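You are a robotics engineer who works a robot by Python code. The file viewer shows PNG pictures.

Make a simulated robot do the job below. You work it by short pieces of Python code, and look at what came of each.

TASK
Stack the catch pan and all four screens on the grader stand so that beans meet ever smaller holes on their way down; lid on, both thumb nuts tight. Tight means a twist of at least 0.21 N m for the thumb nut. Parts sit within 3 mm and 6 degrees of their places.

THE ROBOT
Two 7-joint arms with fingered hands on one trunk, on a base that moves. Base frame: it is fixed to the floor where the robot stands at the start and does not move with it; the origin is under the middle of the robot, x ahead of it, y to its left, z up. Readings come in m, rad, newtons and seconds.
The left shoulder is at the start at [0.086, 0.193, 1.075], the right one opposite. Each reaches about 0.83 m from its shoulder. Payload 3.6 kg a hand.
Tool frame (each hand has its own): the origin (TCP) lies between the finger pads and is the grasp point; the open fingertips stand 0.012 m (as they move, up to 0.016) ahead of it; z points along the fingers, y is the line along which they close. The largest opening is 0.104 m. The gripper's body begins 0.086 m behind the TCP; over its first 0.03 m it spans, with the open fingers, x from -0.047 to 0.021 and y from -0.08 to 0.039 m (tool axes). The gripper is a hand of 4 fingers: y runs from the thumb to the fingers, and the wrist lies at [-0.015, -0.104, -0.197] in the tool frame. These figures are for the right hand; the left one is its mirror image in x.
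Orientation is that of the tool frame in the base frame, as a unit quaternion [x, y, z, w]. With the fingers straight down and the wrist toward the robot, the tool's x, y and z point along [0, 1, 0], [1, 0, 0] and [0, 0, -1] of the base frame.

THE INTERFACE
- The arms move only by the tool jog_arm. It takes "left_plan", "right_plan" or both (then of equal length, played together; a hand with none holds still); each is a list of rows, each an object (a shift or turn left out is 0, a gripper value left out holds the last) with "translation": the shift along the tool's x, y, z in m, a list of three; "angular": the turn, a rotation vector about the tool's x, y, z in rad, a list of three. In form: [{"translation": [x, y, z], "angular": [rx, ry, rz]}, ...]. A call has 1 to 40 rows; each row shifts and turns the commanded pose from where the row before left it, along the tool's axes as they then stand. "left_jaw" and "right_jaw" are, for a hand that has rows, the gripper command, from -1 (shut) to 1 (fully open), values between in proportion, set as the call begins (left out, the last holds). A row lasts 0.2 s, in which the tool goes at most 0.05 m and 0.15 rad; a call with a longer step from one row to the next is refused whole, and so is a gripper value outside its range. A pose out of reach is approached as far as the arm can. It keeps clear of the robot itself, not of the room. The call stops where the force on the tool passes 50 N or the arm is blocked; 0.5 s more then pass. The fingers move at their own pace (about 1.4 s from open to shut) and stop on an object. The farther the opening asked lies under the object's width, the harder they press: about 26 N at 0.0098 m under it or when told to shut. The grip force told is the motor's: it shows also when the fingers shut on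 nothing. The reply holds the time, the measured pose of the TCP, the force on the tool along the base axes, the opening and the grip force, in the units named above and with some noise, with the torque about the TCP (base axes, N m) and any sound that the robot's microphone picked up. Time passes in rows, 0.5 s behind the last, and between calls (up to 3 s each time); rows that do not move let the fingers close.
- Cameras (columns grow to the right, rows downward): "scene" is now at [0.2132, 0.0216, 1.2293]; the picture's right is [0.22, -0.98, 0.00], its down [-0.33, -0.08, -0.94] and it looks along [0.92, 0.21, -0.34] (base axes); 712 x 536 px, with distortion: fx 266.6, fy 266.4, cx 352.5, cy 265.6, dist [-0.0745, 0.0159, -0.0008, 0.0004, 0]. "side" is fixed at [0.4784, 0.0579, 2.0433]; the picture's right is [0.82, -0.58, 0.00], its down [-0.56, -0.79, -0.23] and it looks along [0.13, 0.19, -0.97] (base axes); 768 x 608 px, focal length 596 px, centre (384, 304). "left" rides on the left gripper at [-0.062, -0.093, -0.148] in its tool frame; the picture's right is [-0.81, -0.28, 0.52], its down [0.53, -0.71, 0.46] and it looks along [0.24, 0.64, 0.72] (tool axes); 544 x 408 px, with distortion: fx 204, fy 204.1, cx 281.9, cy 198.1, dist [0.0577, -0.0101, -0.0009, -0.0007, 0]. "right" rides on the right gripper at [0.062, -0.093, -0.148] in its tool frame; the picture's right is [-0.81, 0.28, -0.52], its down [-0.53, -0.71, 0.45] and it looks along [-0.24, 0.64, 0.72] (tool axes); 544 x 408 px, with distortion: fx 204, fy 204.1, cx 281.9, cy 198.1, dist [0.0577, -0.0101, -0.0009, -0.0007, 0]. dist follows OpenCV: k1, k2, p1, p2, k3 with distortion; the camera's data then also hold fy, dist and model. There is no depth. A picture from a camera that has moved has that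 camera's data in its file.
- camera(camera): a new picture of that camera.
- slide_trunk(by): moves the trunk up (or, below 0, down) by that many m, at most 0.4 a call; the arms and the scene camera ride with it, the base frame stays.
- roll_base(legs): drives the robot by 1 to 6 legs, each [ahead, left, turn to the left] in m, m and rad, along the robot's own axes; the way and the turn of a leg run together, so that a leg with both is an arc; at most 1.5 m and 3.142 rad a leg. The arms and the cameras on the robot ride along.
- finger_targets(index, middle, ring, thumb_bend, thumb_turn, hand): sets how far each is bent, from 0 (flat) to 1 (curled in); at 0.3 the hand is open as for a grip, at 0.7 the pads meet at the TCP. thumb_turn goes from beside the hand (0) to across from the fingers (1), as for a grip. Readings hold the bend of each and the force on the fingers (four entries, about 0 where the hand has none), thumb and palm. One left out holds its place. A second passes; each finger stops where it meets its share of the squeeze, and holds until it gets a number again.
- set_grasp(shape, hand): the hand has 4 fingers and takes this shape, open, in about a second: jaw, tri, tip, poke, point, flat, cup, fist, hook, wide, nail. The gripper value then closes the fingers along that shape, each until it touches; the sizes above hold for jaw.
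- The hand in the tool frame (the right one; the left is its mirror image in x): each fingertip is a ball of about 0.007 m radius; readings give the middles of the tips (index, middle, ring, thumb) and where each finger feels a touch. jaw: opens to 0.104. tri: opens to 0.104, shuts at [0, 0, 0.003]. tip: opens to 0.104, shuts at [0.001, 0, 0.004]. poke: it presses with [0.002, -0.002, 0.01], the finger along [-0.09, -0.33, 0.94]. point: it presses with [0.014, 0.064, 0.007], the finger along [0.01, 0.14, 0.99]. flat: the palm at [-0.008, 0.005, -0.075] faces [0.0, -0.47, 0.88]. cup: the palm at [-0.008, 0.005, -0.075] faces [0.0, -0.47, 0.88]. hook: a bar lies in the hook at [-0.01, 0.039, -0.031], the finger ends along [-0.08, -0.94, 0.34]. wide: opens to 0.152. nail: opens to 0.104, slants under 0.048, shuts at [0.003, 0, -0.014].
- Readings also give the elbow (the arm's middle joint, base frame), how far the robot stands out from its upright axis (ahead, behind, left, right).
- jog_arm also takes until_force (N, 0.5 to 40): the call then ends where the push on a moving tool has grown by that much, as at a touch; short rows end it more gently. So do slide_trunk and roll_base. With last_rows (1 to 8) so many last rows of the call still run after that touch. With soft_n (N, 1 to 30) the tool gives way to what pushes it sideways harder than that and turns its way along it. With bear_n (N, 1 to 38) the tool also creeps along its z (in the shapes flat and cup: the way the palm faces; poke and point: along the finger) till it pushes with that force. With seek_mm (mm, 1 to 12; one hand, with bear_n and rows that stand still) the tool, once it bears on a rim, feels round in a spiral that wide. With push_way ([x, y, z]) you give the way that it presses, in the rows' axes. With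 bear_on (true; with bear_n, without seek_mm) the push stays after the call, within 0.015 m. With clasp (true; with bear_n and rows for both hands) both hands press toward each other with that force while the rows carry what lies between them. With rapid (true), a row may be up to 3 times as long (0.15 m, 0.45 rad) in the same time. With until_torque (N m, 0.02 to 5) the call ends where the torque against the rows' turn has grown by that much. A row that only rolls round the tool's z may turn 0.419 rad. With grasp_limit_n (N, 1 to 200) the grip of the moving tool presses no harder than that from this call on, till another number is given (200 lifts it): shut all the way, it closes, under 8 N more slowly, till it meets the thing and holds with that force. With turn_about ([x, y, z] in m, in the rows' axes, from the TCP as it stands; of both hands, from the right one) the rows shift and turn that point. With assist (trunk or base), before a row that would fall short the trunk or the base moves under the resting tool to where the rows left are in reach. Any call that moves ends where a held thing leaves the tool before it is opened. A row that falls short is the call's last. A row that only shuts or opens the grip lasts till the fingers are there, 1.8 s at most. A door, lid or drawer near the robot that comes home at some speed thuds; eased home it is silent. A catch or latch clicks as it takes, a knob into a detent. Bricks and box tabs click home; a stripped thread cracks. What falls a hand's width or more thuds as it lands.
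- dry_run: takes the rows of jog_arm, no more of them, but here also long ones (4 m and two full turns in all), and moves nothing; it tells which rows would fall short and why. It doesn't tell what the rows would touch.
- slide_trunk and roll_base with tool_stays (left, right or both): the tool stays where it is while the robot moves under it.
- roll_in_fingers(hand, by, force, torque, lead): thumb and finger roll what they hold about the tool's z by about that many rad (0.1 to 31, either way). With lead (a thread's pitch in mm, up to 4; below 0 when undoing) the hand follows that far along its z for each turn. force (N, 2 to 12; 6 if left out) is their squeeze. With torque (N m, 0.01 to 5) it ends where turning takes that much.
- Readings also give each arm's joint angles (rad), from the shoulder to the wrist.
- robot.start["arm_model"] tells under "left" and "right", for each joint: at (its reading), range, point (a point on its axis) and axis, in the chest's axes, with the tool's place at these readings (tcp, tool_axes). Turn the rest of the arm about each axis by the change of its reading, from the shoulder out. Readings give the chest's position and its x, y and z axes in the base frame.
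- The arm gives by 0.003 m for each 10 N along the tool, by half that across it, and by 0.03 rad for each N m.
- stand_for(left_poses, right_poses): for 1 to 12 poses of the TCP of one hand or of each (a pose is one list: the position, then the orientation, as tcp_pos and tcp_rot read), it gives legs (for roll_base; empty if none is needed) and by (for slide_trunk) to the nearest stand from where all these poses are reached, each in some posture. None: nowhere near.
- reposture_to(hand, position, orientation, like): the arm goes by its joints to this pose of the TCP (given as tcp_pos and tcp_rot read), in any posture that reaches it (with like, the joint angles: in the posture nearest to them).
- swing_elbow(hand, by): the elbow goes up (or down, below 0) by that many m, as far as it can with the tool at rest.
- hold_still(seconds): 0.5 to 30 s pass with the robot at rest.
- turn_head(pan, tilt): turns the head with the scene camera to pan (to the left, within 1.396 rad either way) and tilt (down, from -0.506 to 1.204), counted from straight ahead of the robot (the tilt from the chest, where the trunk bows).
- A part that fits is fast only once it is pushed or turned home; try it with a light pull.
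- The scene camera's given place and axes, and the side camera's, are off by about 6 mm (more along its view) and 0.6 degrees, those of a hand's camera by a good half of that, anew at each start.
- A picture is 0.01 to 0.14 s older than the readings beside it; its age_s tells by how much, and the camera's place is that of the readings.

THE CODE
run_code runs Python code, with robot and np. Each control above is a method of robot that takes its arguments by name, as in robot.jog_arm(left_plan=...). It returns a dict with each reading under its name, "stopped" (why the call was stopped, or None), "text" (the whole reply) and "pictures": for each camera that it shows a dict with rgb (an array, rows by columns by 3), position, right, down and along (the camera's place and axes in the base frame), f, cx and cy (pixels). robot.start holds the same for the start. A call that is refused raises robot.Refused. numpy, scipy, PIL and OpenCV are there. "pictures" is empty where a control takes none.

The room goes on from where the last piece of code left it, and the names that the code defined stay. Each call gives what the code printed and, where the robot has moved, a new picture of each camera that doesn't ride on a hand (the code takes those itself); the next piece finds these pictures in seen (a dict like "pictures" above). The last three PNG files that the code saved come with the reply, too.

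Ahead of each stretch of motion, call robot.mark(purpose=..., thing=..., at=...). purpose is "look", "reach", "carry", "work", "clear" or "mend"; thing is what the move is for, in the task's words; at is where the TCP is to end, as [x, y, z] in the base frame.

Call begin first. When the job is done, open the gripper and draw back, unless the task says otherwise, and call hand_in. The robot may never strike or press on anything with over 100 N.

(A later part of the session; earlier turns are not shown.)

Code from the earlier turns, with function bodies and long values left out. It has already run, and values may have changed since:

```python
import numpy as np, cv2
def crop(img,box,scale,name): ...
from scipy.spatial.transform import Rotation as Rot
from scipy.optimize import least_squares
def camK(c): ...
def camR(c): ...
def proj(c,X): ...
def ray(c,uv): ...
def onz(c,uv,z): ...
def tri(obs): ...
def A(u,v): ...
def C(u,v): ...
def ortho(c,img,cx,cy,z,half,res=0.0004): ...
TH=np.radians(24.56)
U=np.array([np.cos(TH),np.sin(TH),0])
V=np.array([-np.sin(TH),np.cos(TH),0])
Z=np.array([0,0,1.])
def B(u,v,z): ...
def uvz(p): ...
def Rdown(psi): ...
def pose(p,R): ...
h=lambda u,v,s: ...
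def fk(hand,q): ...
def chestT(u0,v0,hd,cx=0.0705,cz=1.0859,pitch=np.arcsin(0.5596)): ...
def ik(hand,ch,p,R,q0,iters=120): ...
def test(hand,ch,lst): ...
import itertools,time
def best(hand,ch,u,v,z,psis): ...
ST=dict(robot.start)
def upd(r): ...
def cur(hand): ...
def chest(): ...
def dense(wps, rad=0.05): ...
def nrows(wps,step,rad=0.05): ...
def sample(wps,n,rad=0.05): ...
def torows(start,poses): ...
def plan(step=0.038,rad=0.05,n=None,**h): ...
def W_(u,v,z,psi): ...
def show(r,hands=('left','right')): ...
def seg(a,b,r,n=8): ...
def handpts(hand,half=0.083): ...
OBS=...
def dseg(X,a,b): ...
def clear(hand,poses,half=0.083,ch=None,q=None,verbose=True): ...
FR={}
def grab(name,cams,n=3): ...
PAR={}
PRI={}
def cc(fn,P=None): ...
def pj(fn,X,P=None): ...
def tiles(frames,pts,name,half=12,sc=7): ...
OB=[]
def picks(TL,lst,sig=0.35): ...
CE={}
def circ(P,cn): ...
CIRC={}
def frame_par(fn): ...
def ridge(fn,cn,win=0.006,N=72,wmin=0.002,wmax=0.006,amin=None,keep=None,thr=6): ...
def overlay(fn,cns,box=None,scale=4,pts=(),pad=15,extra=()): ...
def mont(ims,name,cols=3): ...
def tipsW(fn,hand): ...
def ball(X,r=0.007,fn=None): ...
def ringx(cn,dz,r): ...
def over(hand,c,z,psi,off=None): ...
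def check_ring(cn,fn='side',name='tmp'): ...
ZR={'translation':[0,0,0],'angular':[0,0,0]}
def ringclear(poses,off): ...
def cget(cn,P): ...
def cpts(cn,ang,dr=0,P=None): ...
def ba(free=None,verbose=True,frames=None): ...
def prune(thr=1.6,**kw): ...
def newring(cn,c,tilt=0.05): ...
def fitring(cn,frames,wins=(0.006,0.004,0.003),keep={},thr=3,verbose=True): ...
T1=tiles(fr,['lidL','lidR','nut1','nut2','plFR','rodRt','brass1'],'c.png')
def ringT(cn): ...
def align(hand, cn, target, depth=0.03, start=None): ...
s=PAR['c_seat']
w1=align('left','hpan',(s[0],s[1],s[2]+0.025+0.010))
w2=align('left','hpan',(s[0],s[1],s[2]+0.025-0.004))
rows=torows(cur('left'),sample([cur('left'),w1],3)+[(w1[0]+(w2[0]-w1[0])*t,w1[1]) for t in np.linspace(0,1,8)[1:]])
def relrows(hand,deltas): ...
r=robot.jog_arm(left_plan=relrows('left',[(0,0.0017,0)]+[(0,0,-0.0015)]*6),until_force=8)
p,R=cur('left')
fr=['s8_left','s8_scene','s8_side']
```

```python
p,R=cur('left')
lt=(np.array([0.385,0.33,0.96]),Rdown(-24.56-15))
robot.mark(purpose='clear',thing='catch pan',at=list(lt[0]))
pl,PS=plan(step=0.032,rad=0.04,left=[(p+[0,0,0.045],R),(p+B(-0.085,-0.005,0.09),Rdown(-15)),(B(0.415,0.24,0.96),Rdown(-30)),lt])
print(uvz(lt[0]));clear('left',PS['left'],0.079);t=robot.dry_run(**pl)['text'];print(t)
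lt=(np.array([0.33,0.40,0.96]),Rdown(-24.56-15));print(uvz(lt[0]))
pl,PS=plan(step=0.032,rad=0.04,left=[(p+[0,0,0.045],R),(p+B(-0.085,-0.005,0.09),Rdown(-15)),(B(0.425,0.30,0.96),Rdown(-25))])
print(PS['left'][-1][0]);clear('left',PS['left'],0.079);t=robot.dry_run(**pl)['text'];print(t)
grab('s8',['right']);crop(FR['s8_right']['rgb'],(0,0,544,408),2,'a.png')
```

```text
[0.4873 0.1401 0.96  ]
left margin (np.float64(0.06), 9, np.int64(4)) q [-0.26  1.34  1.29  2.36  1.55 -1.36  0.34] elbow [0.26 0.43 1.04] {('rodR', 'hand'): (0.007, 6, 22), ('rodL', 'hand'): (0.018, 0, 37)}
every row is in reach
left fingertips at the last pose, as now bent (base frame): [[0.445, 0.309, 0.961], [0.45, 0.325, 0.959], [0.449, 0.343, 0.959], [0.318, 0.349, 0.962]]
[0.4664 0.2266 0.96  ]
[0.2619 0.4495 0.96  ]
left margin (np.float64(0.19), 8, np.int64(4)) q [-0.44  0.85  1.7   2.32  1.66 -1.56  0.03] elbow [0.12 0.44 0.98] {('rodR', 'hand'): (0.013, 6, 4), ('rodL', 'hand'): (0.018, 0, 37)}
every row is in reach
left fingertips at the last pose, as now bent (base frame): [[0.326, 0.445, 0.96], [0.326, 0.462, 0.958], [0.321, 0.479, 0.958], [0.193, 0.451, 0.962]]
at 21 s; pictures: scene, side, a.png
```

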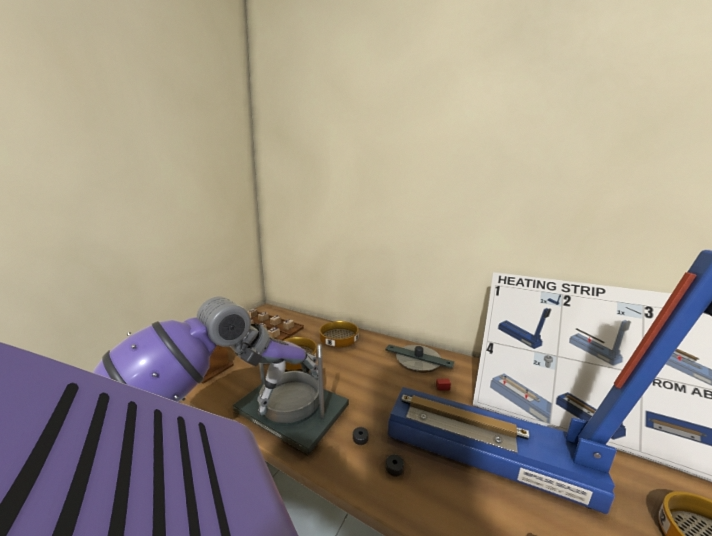

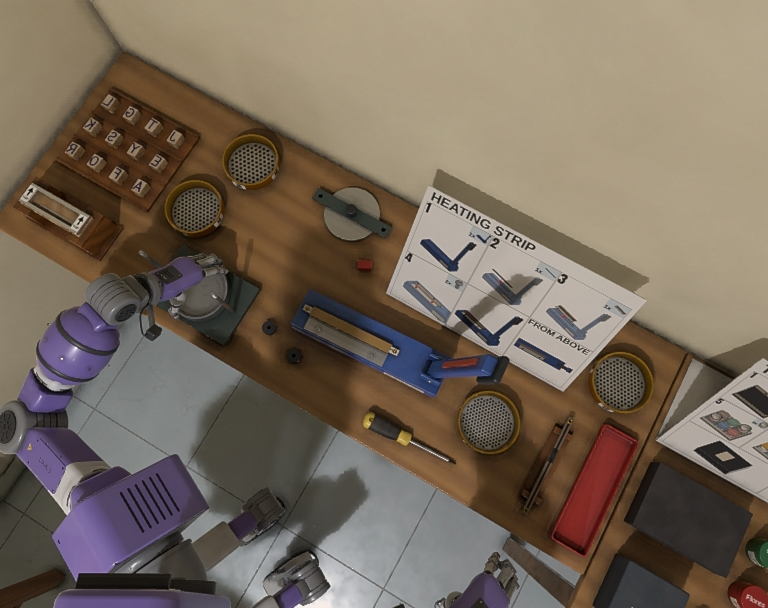

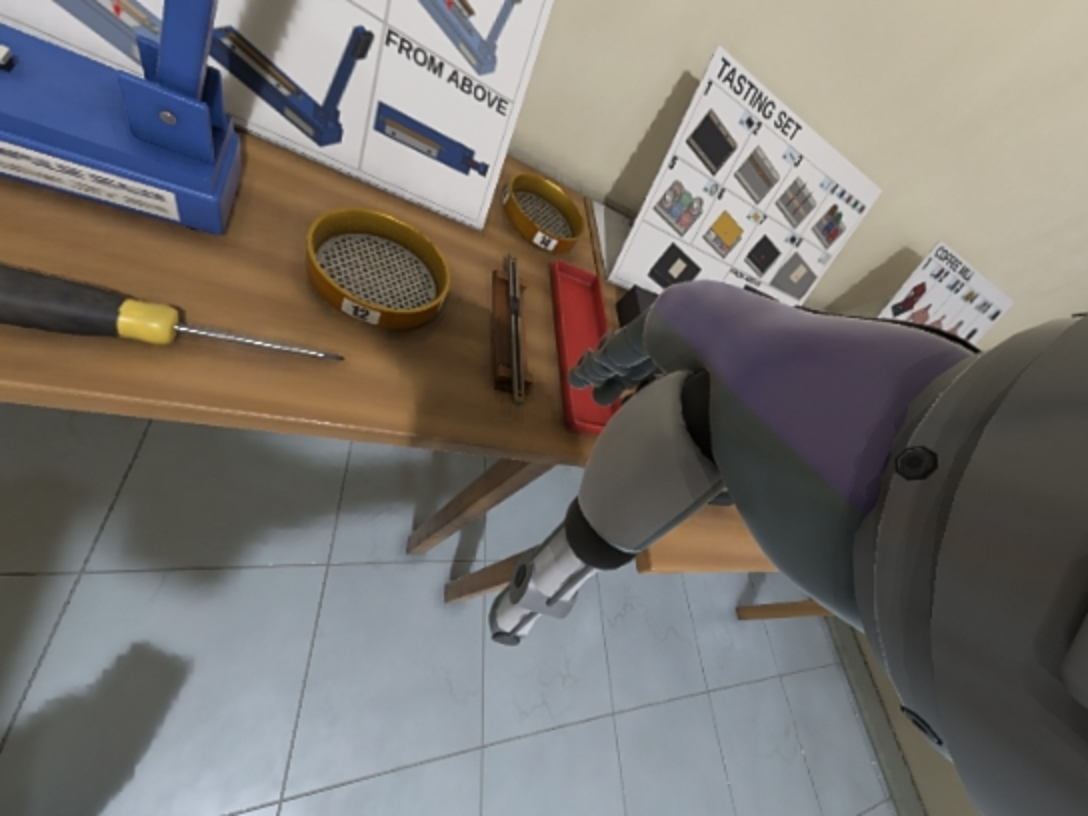

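```python
c=cc('s8_right');print('table corner',uvz(onz(c,h(638,566,2),0.8)),'leg',uvz(onz(c,h(447,600,2),0)),uvz(onz(c,h(408,552,2),0)),uvz(onz(c,h(740,615,2),0)),'wall',uvz(onz(c,h(870,740,2),0)))
p,R=cur('left')
pl,PS=plan(step=0.035,rad=0.05,left=[(p+[0,0,0.06],R),(p+B(-0.03,-0.003,0.15),Rdown(-14)),W_(0.475,0.30,1.03,-25)])
clear('left',PS['left'],0.079);t=robot.dry_run(**pl)['text'];print(t)
assert 'short' not in t
robot.mark(purpose='clear',thing='catch pan',at=list(PS['left'][-1][0]))
r=robot.jog_arm(left_plan=[ZR],left_jaw=0.88);show(r,['left'])
r=robot.jog_arm(**pl);show(r,['left'])
grab('s9',['left','scene','side']);frame_par('s9_left');frame_par('s9_scene')
newring('span',np.array([s[0],s[1],0.8555]))
fr=['s9_left','s9_scene','s9_side'];_=fitring('span',fr)
mont([overlay(fn,['span','seat'],scale=600,pad=25) for fn in fr],'a.png',3)
```

```text
table corner [[ 0.3234 -0.586   0.8   ]] leg [[ 0.3653 -0.6391  0.    ]] [[ 0.4798 -0.5325  0.    ]] [[ 0.2675 -1.7449  0.    ]] wall [[-0.1608 -2.2781  0.    ]]
left margin (np.float64(0.29), 8, np.int64(6)) q [-0.34  1.15  1.75  2.09  1.67 -1.72  0.1 ] elbow [0.21 0.44 1.02] {('rodR', 'hand'): (0.038, 6, 0), ('rodL', 'hand'): (0.018, 0, 37)}
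every row is in reach
left fingertips at the last pose, as now bent (base frame): [[0.371, 0.466, 1.03], [0.371, 0.483, 1.028], [0.366, 0.5, 1.028], [0.238, 0.473, 1.032]]
t 22.0 stopped: None
left uvz [0.5298 0.3411 0.8425] psi -12.2 zax [ 0.009  -0.0402 -0.9992] F [-0.1  0.5  0.2] M [ 0.02 -0.01  0.02] w 0.1438 g 0.1
   q [-0.197, 0.881, 1.133, 2.026, 1.237, -1.285, 0.035] elbow [0.1579 0.4246 0.9389] ff [0.0, 0.0, 0.1, 0.1, 0.0, 0.0]
["left joints allow a turn about the tool's z of: [3.142, -2.618]"]
t 24.1 stopped: None
left uvz [0.4729 0.3014 1.029 ] psi -24.9 zax [ 0.  0. -1.] F [ 0.8 -0.   0.2] M [-0.01 -0.   -0.01] w 0.1432 g 0.1
   q [-0.11, 1.154, 1.604, 2.098, 1.618, -1.82, 0.11] elbow [0.2242 0.436  1.0003] ff [0.0, 0.0, 0.0, 0.0, 0.0, 0.0]
["left joints allow a turn about the tool's z of: [1.222, -1.222]"]
c_span [ 0.5291  0.3459  0.8548  0.0012 -0.0087] +- [0.1 0.1 0.2 3.  3.3]
{'s9_left span': (0.4, 92), 's9_scene span': (0.4, 116), 's9_side span': (0.4, 90)}
at 24 s; pictures: scene, side, a.png
```

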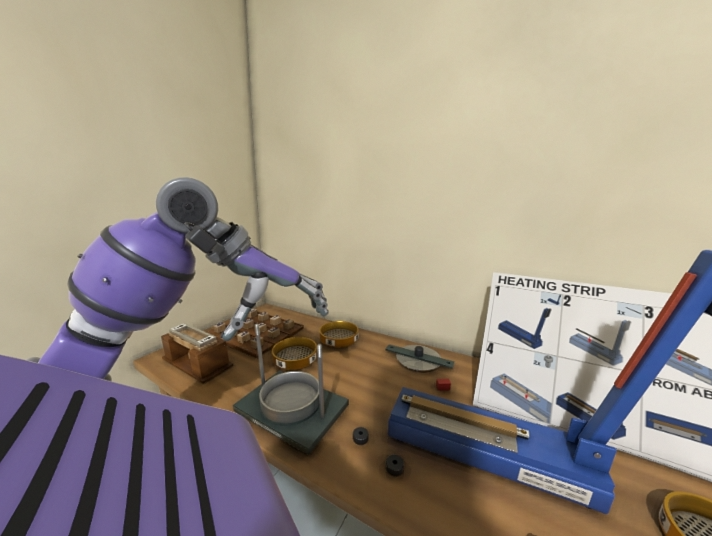

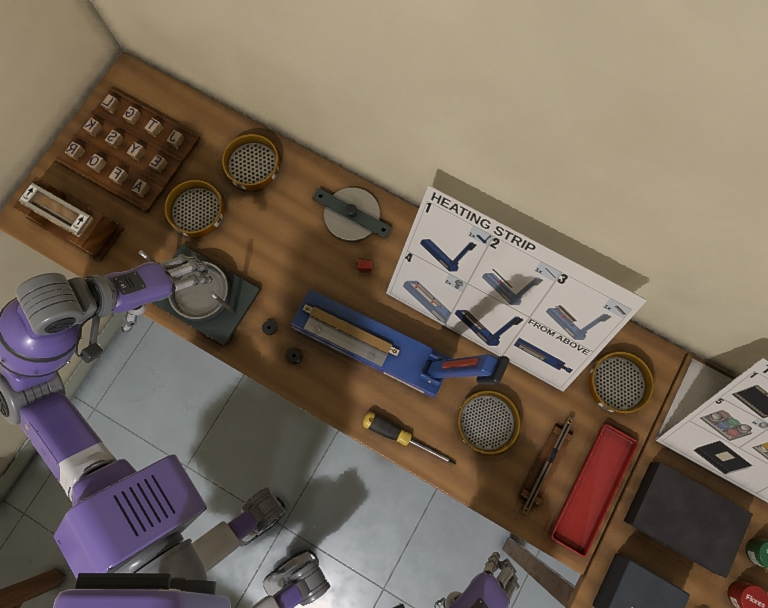

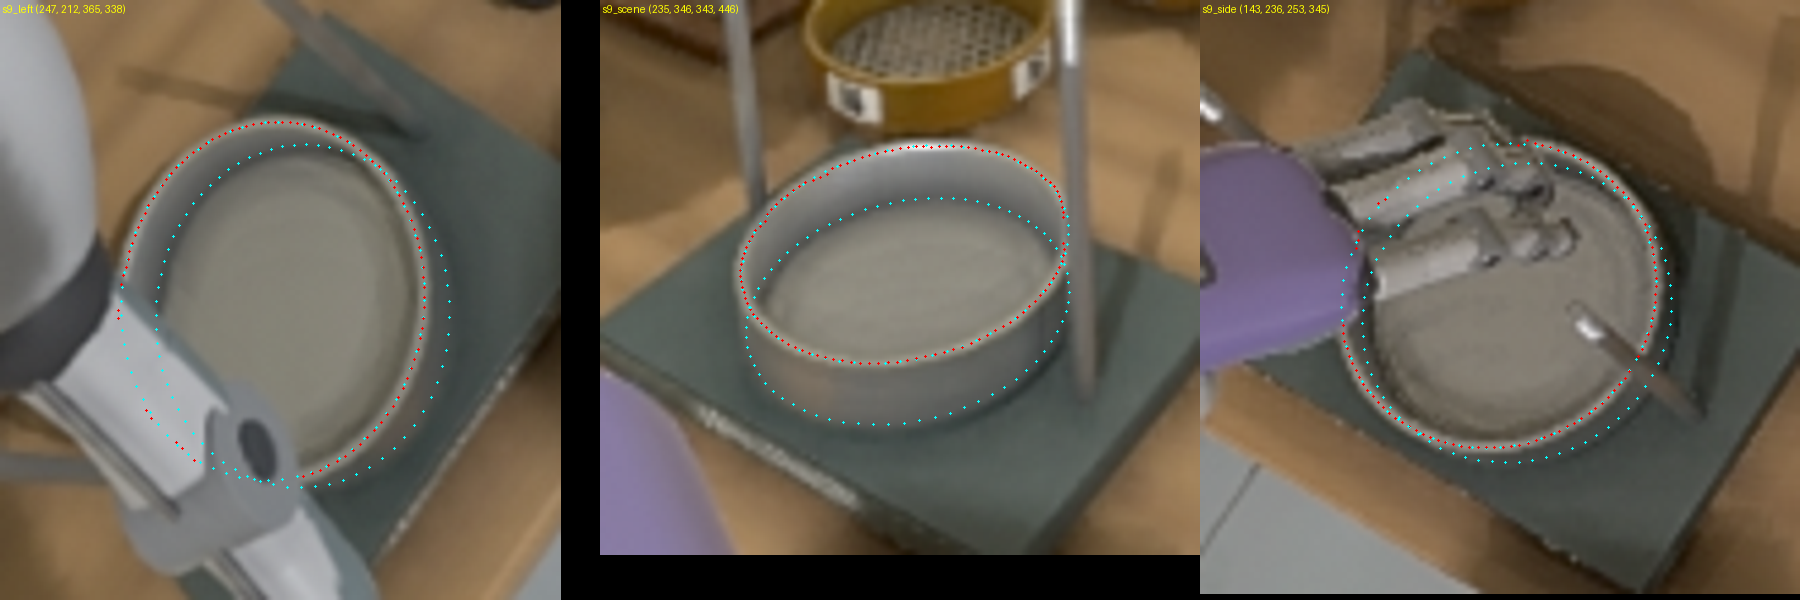

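```python
frame_par('s8_right')
for fn,cn in[('s8_right','12'),('s8_right','14')]: print(ridge(fn,cn))
T1=tiles(['s8_right','s9_left','s9_scene'],['lidL','lidR','nut1','nut2','posBR','brass2','rodRt','rodLt'],'c.png')
c=cc('s8_right');sdc=cc('s9_side')
for n,obs in[('compass tip',[(sdc,h(1143,830,2)),(c,h(511,257,2))]),('compass near',[(sdc,h(1050,1023,2)),(c,h(519,402,2))]),('tray FL',[(sdc,h(1212,850,2)),(c,h(555,263,2))]),('tray FR',[(sdc,h(1275,880,2)),(c,h(598,277,2))]),('tray NL',[(sdc,h(1102,1073,2)),(c,h(569,426,2))]),('sd tip',[(sdc,h(909,925,2)),(c,h(343,357,2))])]:
    X,e=tri(obs);print(n,uvz(X),e)
OBS['compass']=((.69,-.434,.855),(.5,-.445,.855),.008);OBS['trayF']=((.72,-.515,.823),(.72,-.58,.823),.003);OBS['wall']=((.945,-.4,.85),(.945,-.6,.85),0.0)
OBS['sealarm']=((.628,-.13,.875),(.628,-.225,1.135),.025);OBS['sealpad']=((.628,-.235,1.105),(.628,-.25,1.135),.03);OBS['sealbody']=((.628,.10,.825),(.628,-.13,.825),.055)
OBS['posterR']=((.733,-.409,.806),(.883,-.408,1.067),.005)
ch=chestT(0.06,-0.44,0)
for psi in(-10,-20,-30):
    print(psi);clear('left',[over('left',PAR['c_12'],z,psi) for z in(.9,.86,.822)],0.079,ch)
for psi in(-20,-10,0,10):
    print(psi);clear('right',[over('right',PAR['c_14'],z,psi) for z in(.9,.86,.822)],0.079,ch)
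crop(FR['s9_side']['rgb'],(430,320,690,580),4,'b.png')
```

```text
58
58
compass tip [ 0.696  -0.4441  0.8117] [array([0.9, 0.8]), array([-0.8, -0.3])]
compass near [ 0.4821 -0.4466  0.8137] [array([0.6, 0.8]), array([-0.8, -0.4])]
tray FL [ 0.7123 -0.5101  0.8167] [array([0.3, 0.3]), array([-0.2, -0.1])]
tray FR [ 0.7153 -0.5782  0.8207] [array([1.1, 1.4]), array([-1. , -0.5])]
tray NL [ 0.467  -0.5111  0.8089] [array([0.1, 0.2]), array([-0.2, -0.1])]
sd tip [ 0.4953 -0.2837  0.806 ] [array([0.8, 0.3]), array([-1.2, -0.1])]
-10
left margin (np.float64(0.23), 2, np.int64(2)) q [-0.63  2.34  0.95  2.08  0.9  -0.9   1.41] elbow [ 0.37 -0.04  1.14] {('sealarm', 'hand'): (0.039, 0, 37), ('sealpad', 'hand'): (0.031, 0, 38), ('sealpad', 'arm'): (0.057, 0, 0)}
-20
left margin (np.float64(0.26), 2, np.int64(2)) q [-0.61  2.3   0.93  2.06  0.96 -0.76  1.18] elbow [ 0.36 -0.03  1.14] {('sealarm', 'hand'): (0.035, 0, 38), ('sealarm', 'arm'): (0.058, 0, 0), ('sealpad', 'hand'): (0.025, 0, 39), ('sealpad', 'arm'): (0.051, 0, 0)}
-30
left margin (np.float64(0.29), 2, np.int64(2)) q [-0.6   2.28  0.9   2.02  1.09 -0.63  0.91] elbow [ 0.36 -0.03  1.14] {('sealarm', 'hand'): (0.028, 0, 39), ('sealarm', 'arm'): (0.049, 1, 0), ('sealpad', 'hand'): (0.019, 0, 39), ('sealpad', 'arm'): (0.045, 0, 0)}
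-20
right margin (np.float64(0.48), 2, np.int64(2)) q [ 2.12  0.07 -1.72  0.75 -2.1   1.14 -1.94] elbow [ 0.46 -0.63  1.06] {('posterR', 'hand'): (0.039, 2, 31), ('compass', 'hand'): (0.023, 2, 31), ('trayF', 'hand'): (0.039, 2, 27), ('wall', 'hand'): (0.053, 2, 4)}
-10
right margin (np.float64(0.55), 2, np.int64(2)) q [ 2.11  0.15 -1.69  0.84 -2.08  1.06 -2.09] elbow [ 0.46 -0.65  1.06] {('posterR', 'hand'): (0.046, 2, 36), ('compass', 'hand'): (0.029, 2, 31), ('trayF', 'hand'): (0.026, 2, 27), ('wall', 'hand'): (0.052, 2, 4)}
0
right margin (np.float64(0.6), 2, np.int64(2)) q [ 2.1   0.2  -1.67  0.88 -2.03  0.98 -2.28] elbow [ 0.46 -0.67  1.05] {('posterR', 'hand'): (0.046, 2, 36), ('compass', 'hand'): (0.039, 2, 31), ('trayF', 'hand'): (0.013, 2, 27), ('wall', 'hand'): (0.053, 2, 4)}
10
right margin (np.float64(0.43), 0, np.int64(7)) q [ 2.09  0.23 -1.64  0.89 -1.93  0.91 -2.52] elbow [ 0.46 -0.68  1.05] {('posterR', 'hand'): (0.046, 2, 36), ('trayF', 'hand'): (0.002, 2, 27), ('wall', 'hand'): (0.05, 2, 22), ('compass', 'hand'): (0.051, 2, 31)}
at 24 s; pictures: c.png, b.png
```

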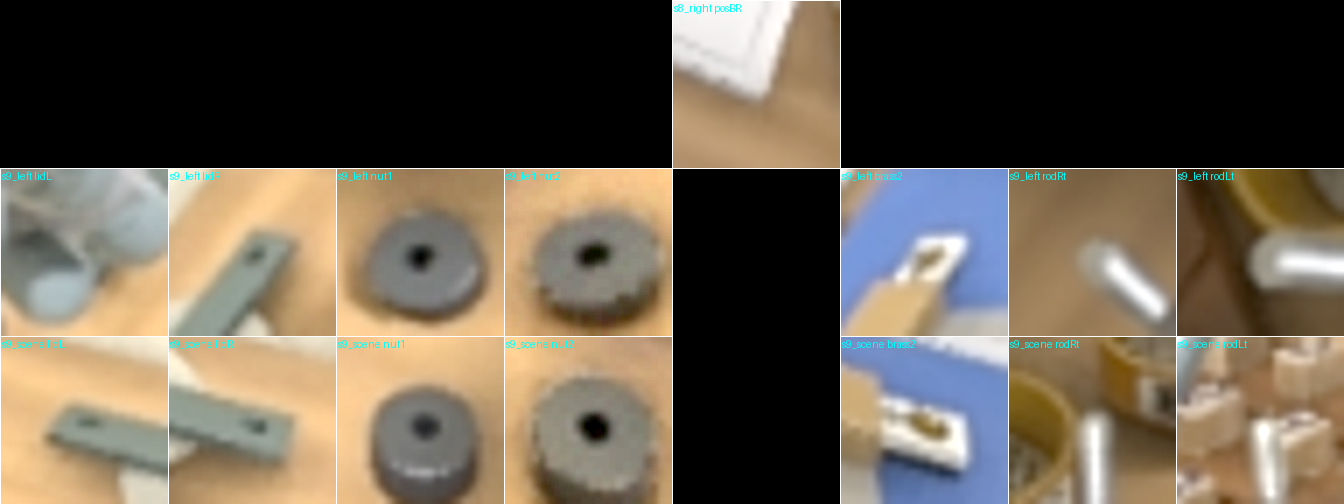

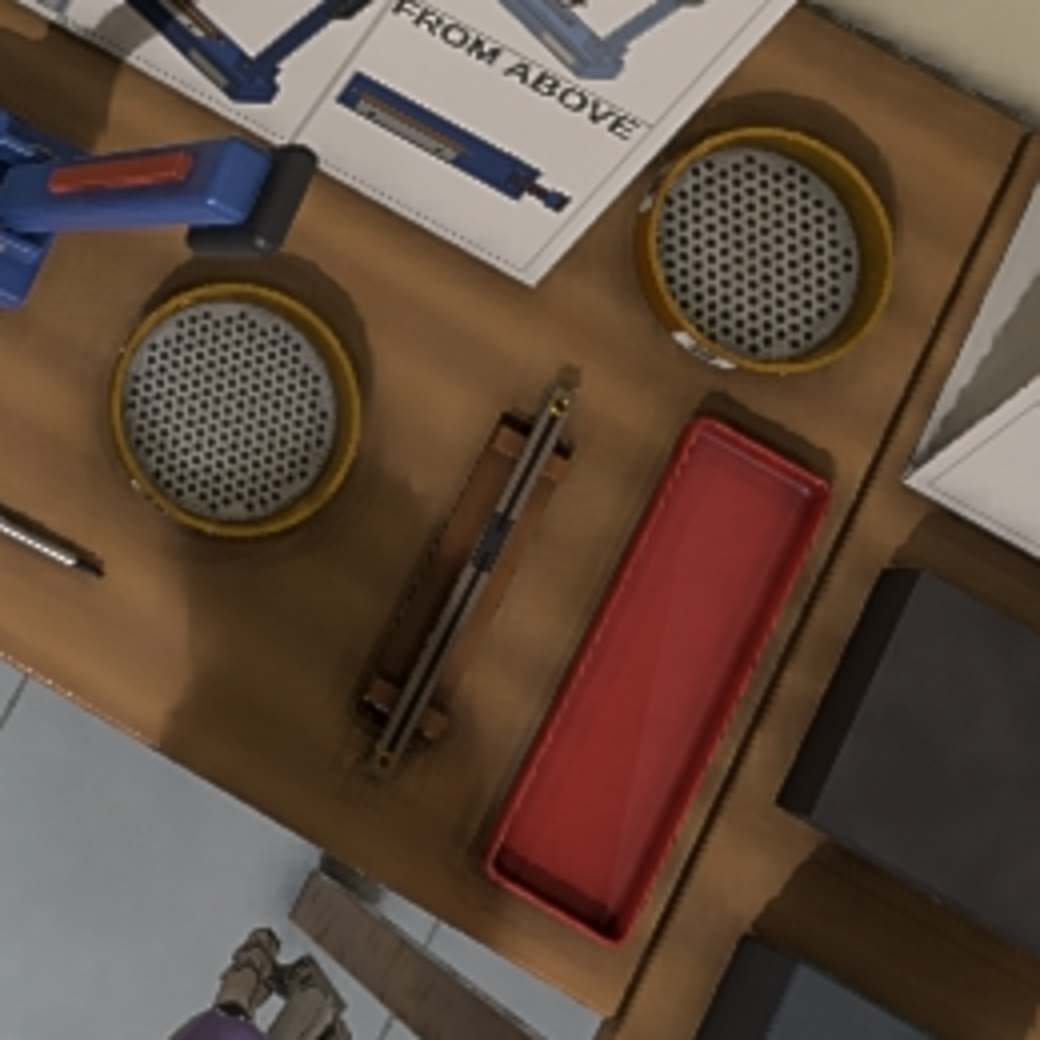

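```python
picks(T1,[(255,256),(421,257),(594,256),(928,261),(90,423),(254,426),(425,427),(594,427),(931,426)],0.3)
picks(T1,[(766,97),(1097,258),(1266,259),(1095,419),(1268,426)],0.5)
_=ba(verbose=False);prune();_=ba(verbose=['cam','c_1','c_seat','c_span','ring','p_rod'])
def leg_to(u0,v0,hd):
    x,y,a=ST['robot x, y, heading'];th=TH+np.radians(hd)-a;d=B(u0,v0,0)[:2]-np.array([x,y])
    d=np.array([[np.cos(a),np.sin(a)],[-np.sin(a),np.cos(a)]])@d
    Vm=np.eye(2) if abs(th)<1e-4 else np.array([[np.sin(th),-(1-np.cos(th))],[1-np.cos(th),np.sin(th)]])/th
    al=np.linalg.solve(Vm,d);return [float(al[0]),float(al[1]),float(th)]
def where():
    x,y,a=ST['robot x, y, heading'];print('robot',uvz([x,y,0]),np.degrees(a-TH).round(1),'chest',uvz(ST['chest position']))
lg=leg_to(0.06,-0.44,0);print(lg)
robot.mark(purpose='reach',thing='screens 12 and 14',at=list(B(*PAR['c_12'],0.822)))
r=robot.roll_base(legs=[lg]);show(r);where()
r=upd(robot.turn_head(pan=0.15,tilt=0.65))
grab('t0',['left','right','scene','side'])
for c in('left','right','scene'): frame_par('t0_'+c)
mont([overlay('t0_scene',['12','14'],box=(0,0,712,536),scale=2)],'a.png')
```

```text
cam_side [-0.001   0.0041 -0.0021  0.001   0.0034  0.0008] +- [1.8 2.3 2.4 1.7 1.4 1.4]
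cam_scene [-0.0037  0.006   0.0041 -0.0061 -0.0036 -0.0001] +- [0.7 2.1 0.9 1.2 1.4 1.1]
cam_left [-0.0027  0.0016 -0.0045 -0.0023 -0.0025 -0.0072] +- [1.1 1.1 1.7 1.1 1.2 1.3]
cam_right [ 0.0022  0.0018 -0.0014 -0.0033  0.0004 -0.0015] +- [1.5 1.3 1.7 1.9 2.1 2.1]
p_rodRt [0.5286 0.2661 0.9829] +- [0.9 0.9 2.2]
p_rodLt [0.5284 0.427  0.9823] +- [1.2 1.2 2.4]
ring [0.8358 0.0596] +- [2.2 0.1]
c_12 [ 0.5966 -0.3015] +- [0.9 0.9]
c_14 [ 0.8024 -0.4976] +- [1.3 1.2]
c_16 [0.6804 0.4687] +- [0.9 0.8]
c_18 [0.8354 0.4223] +- [0.9 1. ]
c_seat [0.5286 0.3467 0.8286 0.0596] +- [0.7 0.7 2.1 0.1]
c_spanh [ 0.5288  0.3453  0.8577  0.0084 -0.0371] +- [0.7 0.7 2.1 3.6 3.2]
c_span [ 0.5291  0.3459  0.8548 -0.0005 -0.0097] +- [0.7 0.7 2.2 3.3 3.5]
{'s6_left': (0.8, 10), 's9_scene': (0.8, 14), 's8_right 14': (0.9, 44)}
[0.1524153340077338, -0.4195347489914266, 0.4326528642898073]
t 28.2 stopped: None
left uvz [0.3598 0.038  1.0297] psi 0.8 zax [ 0.  0. -1.] F [ 0.6  0.7 -0.4] M [ 0.   -0.01  0.02] w 0.1432 g 0.1
   q [-0.11, 1.154, 1.604, 2.096, 1.618, -1.819, 0.11] elbow [0.0763 0.0519 0.9992] ff [0.0, 0.0, 0.0, 0.0, 0.0, 0.0]
right uvz [ 0.5278 -0.6282  0.9993] psi 1.2 zax [ 0.  0. -1.] F [-0.5 -1.   0.9] M [0.01 0.02 0.03] w 0.1036 g 0.0
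   q [2.375, 1.143, -1.33, 2.311, -1.808, 1.573, -1.998] elbow [ 0.3089 -0.8979  1.1126] ff [0.1, 0.1, 0.0, 0.0, 0.0, 0.0]
robot [ 0.0603 -0.4339  0.    ] 1.1 chest [ 0.1333 -0.437   1.0864]
at 30 s; pictures: scene, side, a.png
```

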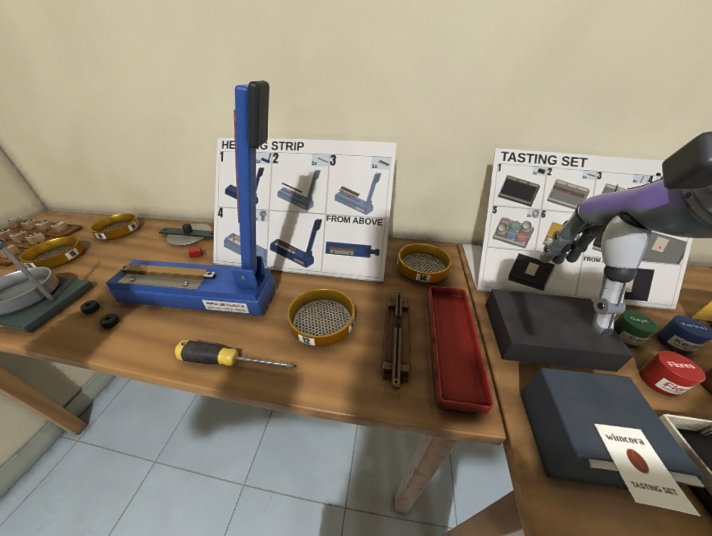

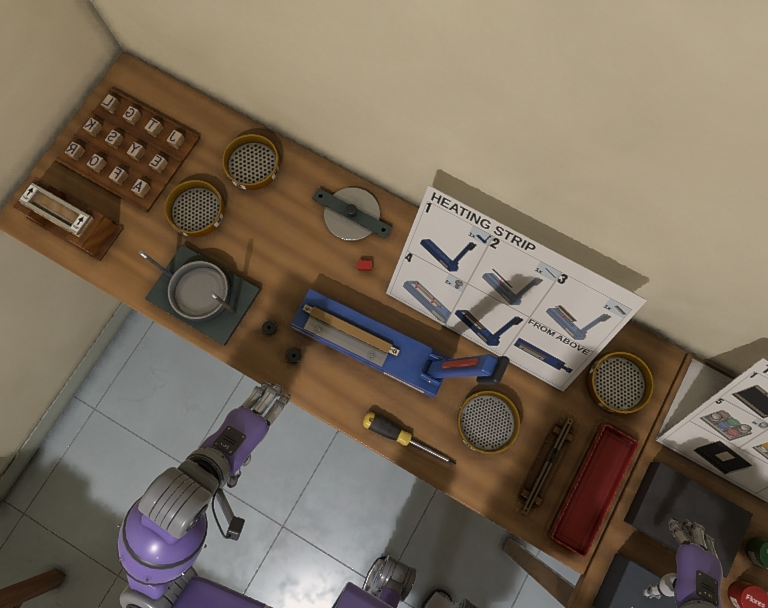

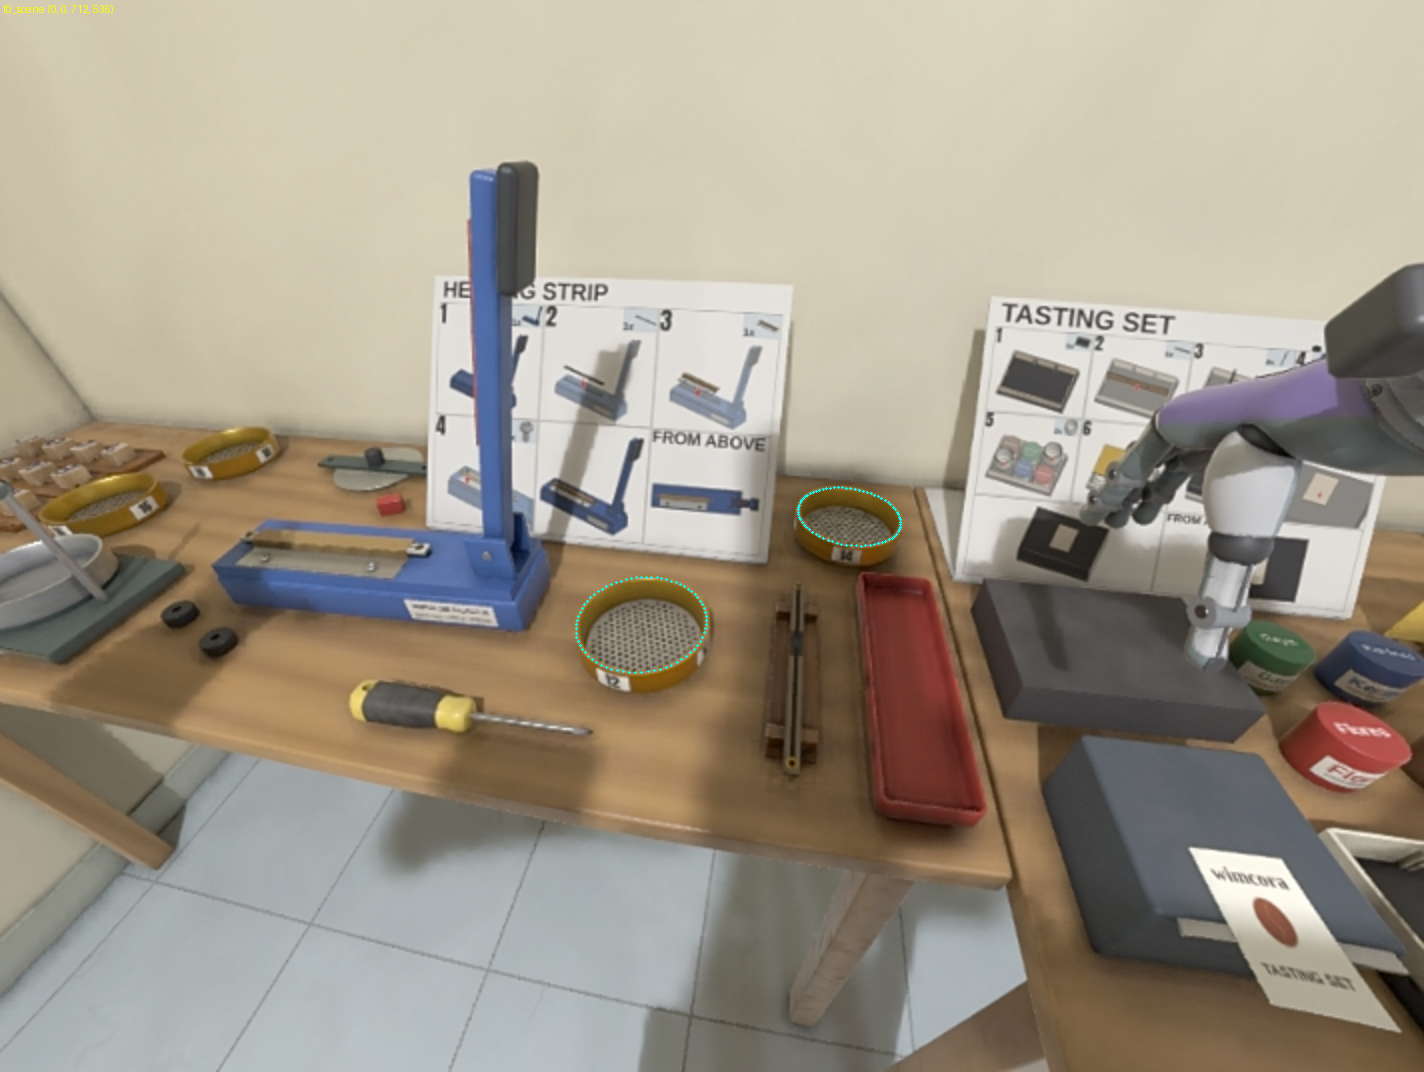

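```python
c=cc('t0_scene');sdc=cc('t0_side')
for n,obs in[('pad top',[(sdc,h(1001,738,2)),(c,h(522,166,2))])]:
    X,e=tri(obs);print(n,uvz(X),e)
OBS['sealpad']=((.628,-.232,1.11),tuple(uvz(X)),.028);OBS['compass']=((.69,-.44,.825),(.49,-.445,.825),.012)
for fn,cn in[('t0_scene','12'),('t0_scene','14'),('t0_scene','18'),('t0_scene','16'),('t0_right','14'),('t0_right','12'),('t0_left','12')]: print(ridge(fn,cn),end=' ')
_=ba(verbose=False);prune();_=ba(verbose=['cam','c_1','ring'])
gl=over('left',PAR['c_12'],0.821,-12);gr=over('right',PAR['c_14'],0.821,-10)
up=lambda g,d:(g[0]+[0,0,d],g[1])
pl,PS=plan(step=0.04,rad=0.08,left=[W_(.47,-.25,.95,-8),up(gl,0.075),up(gl,0.03)],right=[W_(.70,-.53,.94,-8),up(gr,0.075),up(gr,0.03)])
clear('left',PS['left'],0.079);clear('right',PS['right'],0.083);print(len(PS['left']))
t=robot.dry_run(**pl)['text'];print(t)
```

```text
pad top [ 0.6316 -0.2378  1.1846] [array([1.4, 0.1]), array([-1.6,  0.4])]
65 72 33 60 72 40 69 cam_side [-0.001   0.0033 -0.0031  0.0016  0.0038  0.0013] +- [1.6 2.  1.7 1.6 1.2 1. ]
cam_scene [-0.0042  0.0051  0.0035 -0.0067 -0.0037  0.0003] +- [0.6 1.6 0.8 1.  1.1 0.9]
cam_left [-0.0032  0.0012 -0.006  -0.0027 -0.0028 -0.0063] +- [0.9 0.9 1.3 1.  1.  1. ]
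cam_right [ 0.0034  0.0021 -0.0024 -0.0043  0.0008 -0.0022] +- [1.4 1.2 1.2 1.7 1.8 1.6]
ring [0.8374 0.0596] +- [1.7 0.1]
c_12 [ 0.5963 -0.3013] +- [0.7 0.6]
c_14 [ 0.8021 -0.497 ] +- [0.9 0.8]
c_16 [0.6796 0.4686] +- [0.8 0.7]
c_18 [0.8345 0.4222] +- [0.8 0.8]
{'s6_left': (0.7, 10), 's6_scene': (0.7, 10), 's9_scene': (0.7, 14), 's8_right 14': (0.8, 42), 't0_scene 18': (0.7, 19), 't0_scene 16': (0.7, 40)}
left margin (np.float64(-0.1), 7, np.int64(4)) q [-0.58  2.35  0.99  2.08  1.   -0.9   1.32] elbow [ 0.36 -0.03  1.15] {('sealarm', 'hand'): (0.039, 11, 36), ('sealpad', 'hand'): (0.043, 11, 37)}
right margin (np.float64(0.22), 0, np.int64(4)) q [ 2.18  0.2  -1.73  0.92 -2.02  1.09 -2.07] elbow [ 0.46 -0.66  1.08] {('posterR', 'hand'): (0.048, 14, 36), ('compass', 'hand'): (0.04, 14, 27), ('trayF', 'hand'): (0.042, 14, 27), ('wall', 'hand'): (0.05, 14, 0)}
15
left hand would fall short: row 7, 8 (row 7: joint 4 at its end (1 is at the shoulder); short by 0.031 m and 0.017 rad; another posture of the arm reaches the last pose; with assist the robot looks for a place from which the rows are in reach)
left fingertips at the last pose, as now bent (base frame): [[0.745, -0.02, 0.862], [0.742, -0.003, 0.862], [0.739, 0.013, 0.864], [0.59, -0.049, 0.863]]
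right fingertips at the last pose, as now bent (base frame): [[0.99, -0.093, 0.848], [0.996, -0.11, 0.848], [1.0, -0.126, 0.852], [0.879, -0.129, 0.85]]
at 30 s; pictures: scene, side
```

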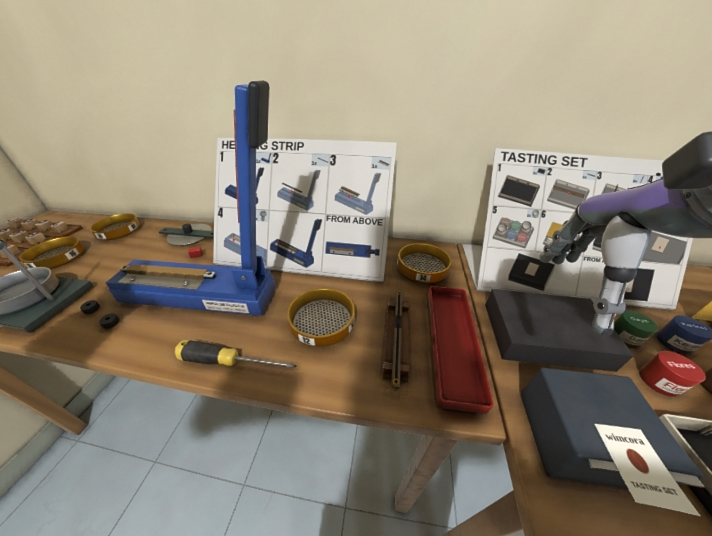

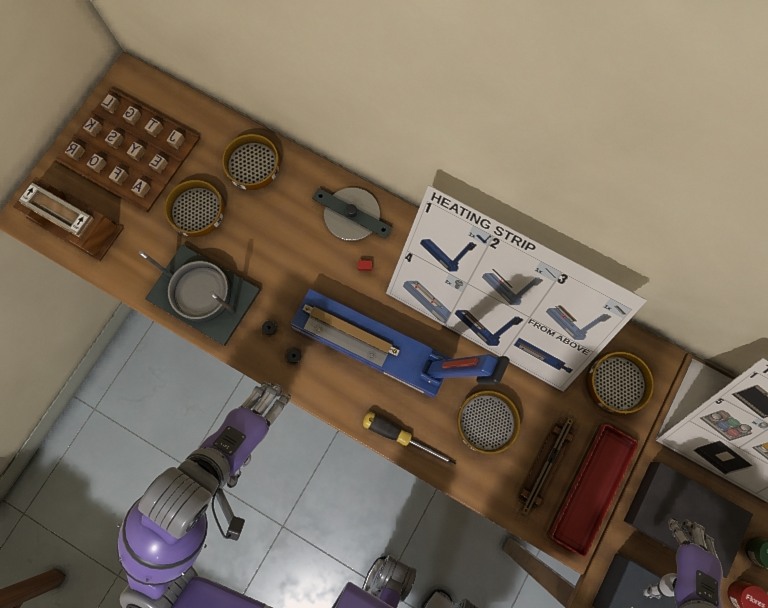

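```python
pl,PS=plan(step=0.04,rad=0.08,left=[W_(.47,-.13,1.03,-22),W_(.525,-.29,.98,-22),up(gl,0.075),up(gl,0.03)],right=[W_(.70,-.53,.94,-8),up(gr,0.075),up(gr,0.03)])
clear('left',PS['left'],0.079);clear('right',PS['right'],0.083);print(len(PS['left']))
t=robot.dry_run(**pl)['text'];print(t)
res=[];t0=time.time()
for u0,v0,hd in itertools.product([0.07,0.085,0.10,0.115],[0.09,0.12,0.15,0.18],[-6,0,6]):
    ch=chestT(u0,v0,hd)
    r_=[best('left',ch,.529,.342,.868,[-25]),best('left',ch,.835,.417,.822,[-20,-5]),best('right',ch,.529,.352,.894,[20,30]),best('right',ch,.846,.168,.83,[0,15]),best('right',ch,.515,.11,.81,[0,20]),best('right',ch,.529,.427,.98,[30])]
    res.append((round(min(x[0] for x in r_),2),u0,v0,hd,[(round(float(a),2),b) for a,b in r_]))
for r_ in sorted(res,reverse=True)[:8]: print(r_)
```

```text
left margin (np.float64(0.22), 15, np.int64(2)) q [-0.58  2.35  0.99  2.08  1.   -0.9   1.32] elbow [ 0.36 -0.03  1.15] {('sealarm', 'hand'): (0.014, 8, 22), ('sealpad', 'hand'): (0.03, 10, 36)}
right margin (np.float64(0.22), 0, np.int64(4)) q [ 2.18  0.2  -1.73  0.92 -2.02  1.09 -2.07] elbow [ 0.46 -0.66  1.08] {('posterR', 'hand'): (0.048, 15, 36), ('compass', 'hand'): (0.04, 15, 27), ('wall', 'hand'): (0.05, 15, 0), ('trayF', 'hand'): (0.042, 15, 27)}
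16
every row is in reach
left fingertips at the last pose, as now bent (base frame): [[0.745, -0.02, 0.861], [0.743, -0.004, 0.861], [0.739, 0.013, 0.863], [0.59, -0.049, 0.862]]
right fingertips at the last pose, as now bent (base frame): [[0.99, -0.094, 0.849], [0.995, -0.11, 0.848], [1.0, -0.126, 0.852], [0.878, -0.129, 0.85]]
(np.float64(0.03), 0.1, 0.15, 0, [(0.07, -25), (0.03, -20), (0.35, 30), (0.13, 15), (0.11, 0), (0.12, 30)])
(np.float64(0.01), 0.115, 0.15, 0, [(0.01, -25), (0.08, -20), (0.34, 30), (0.31, 15), (0.06, 0), (0.11, 30)])
(np.float64(0.01), 0.115, 0.12, 0, [(0.04, -25), (0.11, -20), (0.25, 30), (0.2, 15), (0.12, 0), (0.01, 30)])
(np.float64(0.0), 0.115, 0.18, 0, [(0.0, -25), (0.05, -20), (0.43, 30), (0.4, 0), (0.01, 0), (0.21, 30)])
(np.float64(-0.0), 0.115, 0.09, 6, [(0.15, -25), (-0.0, -5), (0.27, 30), (0.33, 15), (0.12, 0), (0.03, 30)])
(np.float64(0.0), 0.1, 0.18, 0, [(0.05, -25), (0.0, -20), (0.44, 30), (0.24, 0), (0.06, 0), (0.22, 30)])
(np.float64(-0.01), 0.115, 0.15, -6, [(-0.01, -25), (0.26, -20), (0.22, 30), (-0.01, 15), (0.14, 0), (0.0, 30)])
(np.float64(-0.01), 0.1, 0.15, -6, [(0.01, -25), (0.21, -20), (0.23, 30), (-0.01, 0), (0.19, 0), (0.0, 30)])
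at 30 s; pictures: scene, side
```

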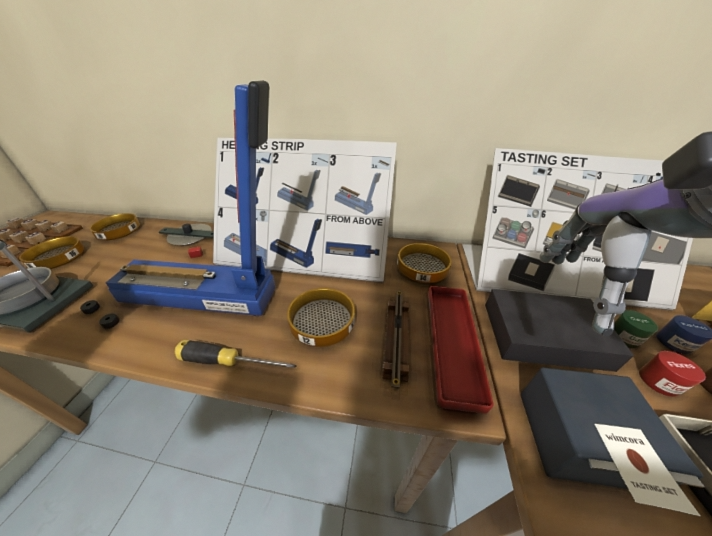

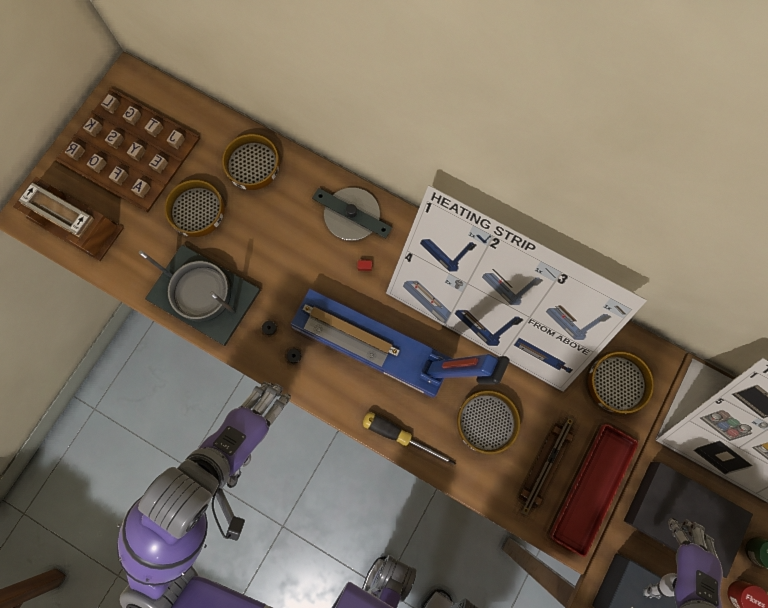

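```python
pl,PS=plan(step=0.04,rad=0.07,left=[W_(.455,-.14,1.035,-22),W_(.505,-.305,1.0,-22),up(gl,0.075),up(gl,0.03)],right=[W_(.70,-.53,.94,-8),up(gr,0.075),up(gr,0.03)])
clear('left',PS['left'],0.079);clear('right',PS['right'],0.083);print(len(PS['left']))
t=robot.dry_run(**pl)['text'];print(t)
assert 'short' not in t
robot.mark(purpose='reach',thing='screens 12 and 14',at=list(gl[0]))
upd(robot.set_grasp(shape='wide',hand='right'))
r=robot.jog_arm(**pl,right_jaw=0.88);show(r);print(uvz(gl[0]),uvz(gr[0]))
grab('t1',['left','right','scene','side'])
for c in('left','right','scene'): frame_par('t1_'+c)
mont([overlay('t1_left',['12'],box=(130,60,480,408),scale=700),overlay('t1_right',['14'],box=(90,60,440,408),scale=700)],'a.png',2)
```

```text
left margin (np.float64(0.18), 9, np.int64(4)) q [-0.58  2.35  0.99  2.08  1.   -0.9   1.32] elbow [ 0.36 -0.03  1.15] {('sealarm', 'hand'): (0.031, 8, 22), ('sealpad', 'hand'): (0.036, 12, 36)}
right margin (np.float64(0.22), 0, np.int64(4)) q [ 2.18  0.2  -1.73  0.92 -2.02  1.09 -2.07] elbow [ 0.46 -0.66  1.08] {('posterR', 'hand'): (0.048, 16, 36), ('compass', 'hand'): (0.04, 16, 27), ('trayF', 'hand'): (0.042, 16, 27), ('wall', 'hand'): (0.05, 16, 0)}
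17
every row is in reach
left fingertips at the last pose, as now bent (base frame): [[0.745, -0.02, 0.862], [0.743, -0.003, 0.862], [0.739, 0.013, 0.864], [0.59, -0.049, 0.863]]
right fingertips at the last pose, as now bent (base frame): [[0.99, -0.094, 0.849], [0.995, -0.11, 0.848], [1.0, -0.126, 0.852], [0.878, -0.129, 0.85]]
t 34.5 stopped: None
left uvz [ 0.5936 -0.3056  0.8511] psi -12.4 zax [ 0.  0. -1.] F [0.8 0.2 0.4] M [-0.   -0.01 -0.05] w 0.1432 g 0.1
   q [-0.691, 2.304, 1.121, 2.091, 0.983, -0.979, 1.255] elbow [ 0.3636 -0.0257  1.1293] ff [0.0, 0.0, 0.0, 0.0, 0.1, 0.0]
right uvz [ 0.8026 -0.493   0.8524] psi -10.2 zax [ 0.0009 -0.0018 -1.    ] F [ 0.2  0.6 -0.1] M [-0.04  0.01 -0.01] w 0.1426 g 0.0
   q [2.105, 0.211, -1.555, 0.92, -2.161, 1.164, -2.114] elbow [ 0.4641 -0.6589  1.0573] ff [0.0, 0.0, 0.0, 0.1, 0.0, 0.1]
["left joints allow a turn about the tool's z of: [1.92, -0.873]", "right joints allow a turn about the tool's z of: [0.524, -0.524]"]
[ 0.5952 -0.3062  0.821 ] [ 0.8029 -0.4921  0.821 ]
at 35 s; pictures: scene, side, a.png
```

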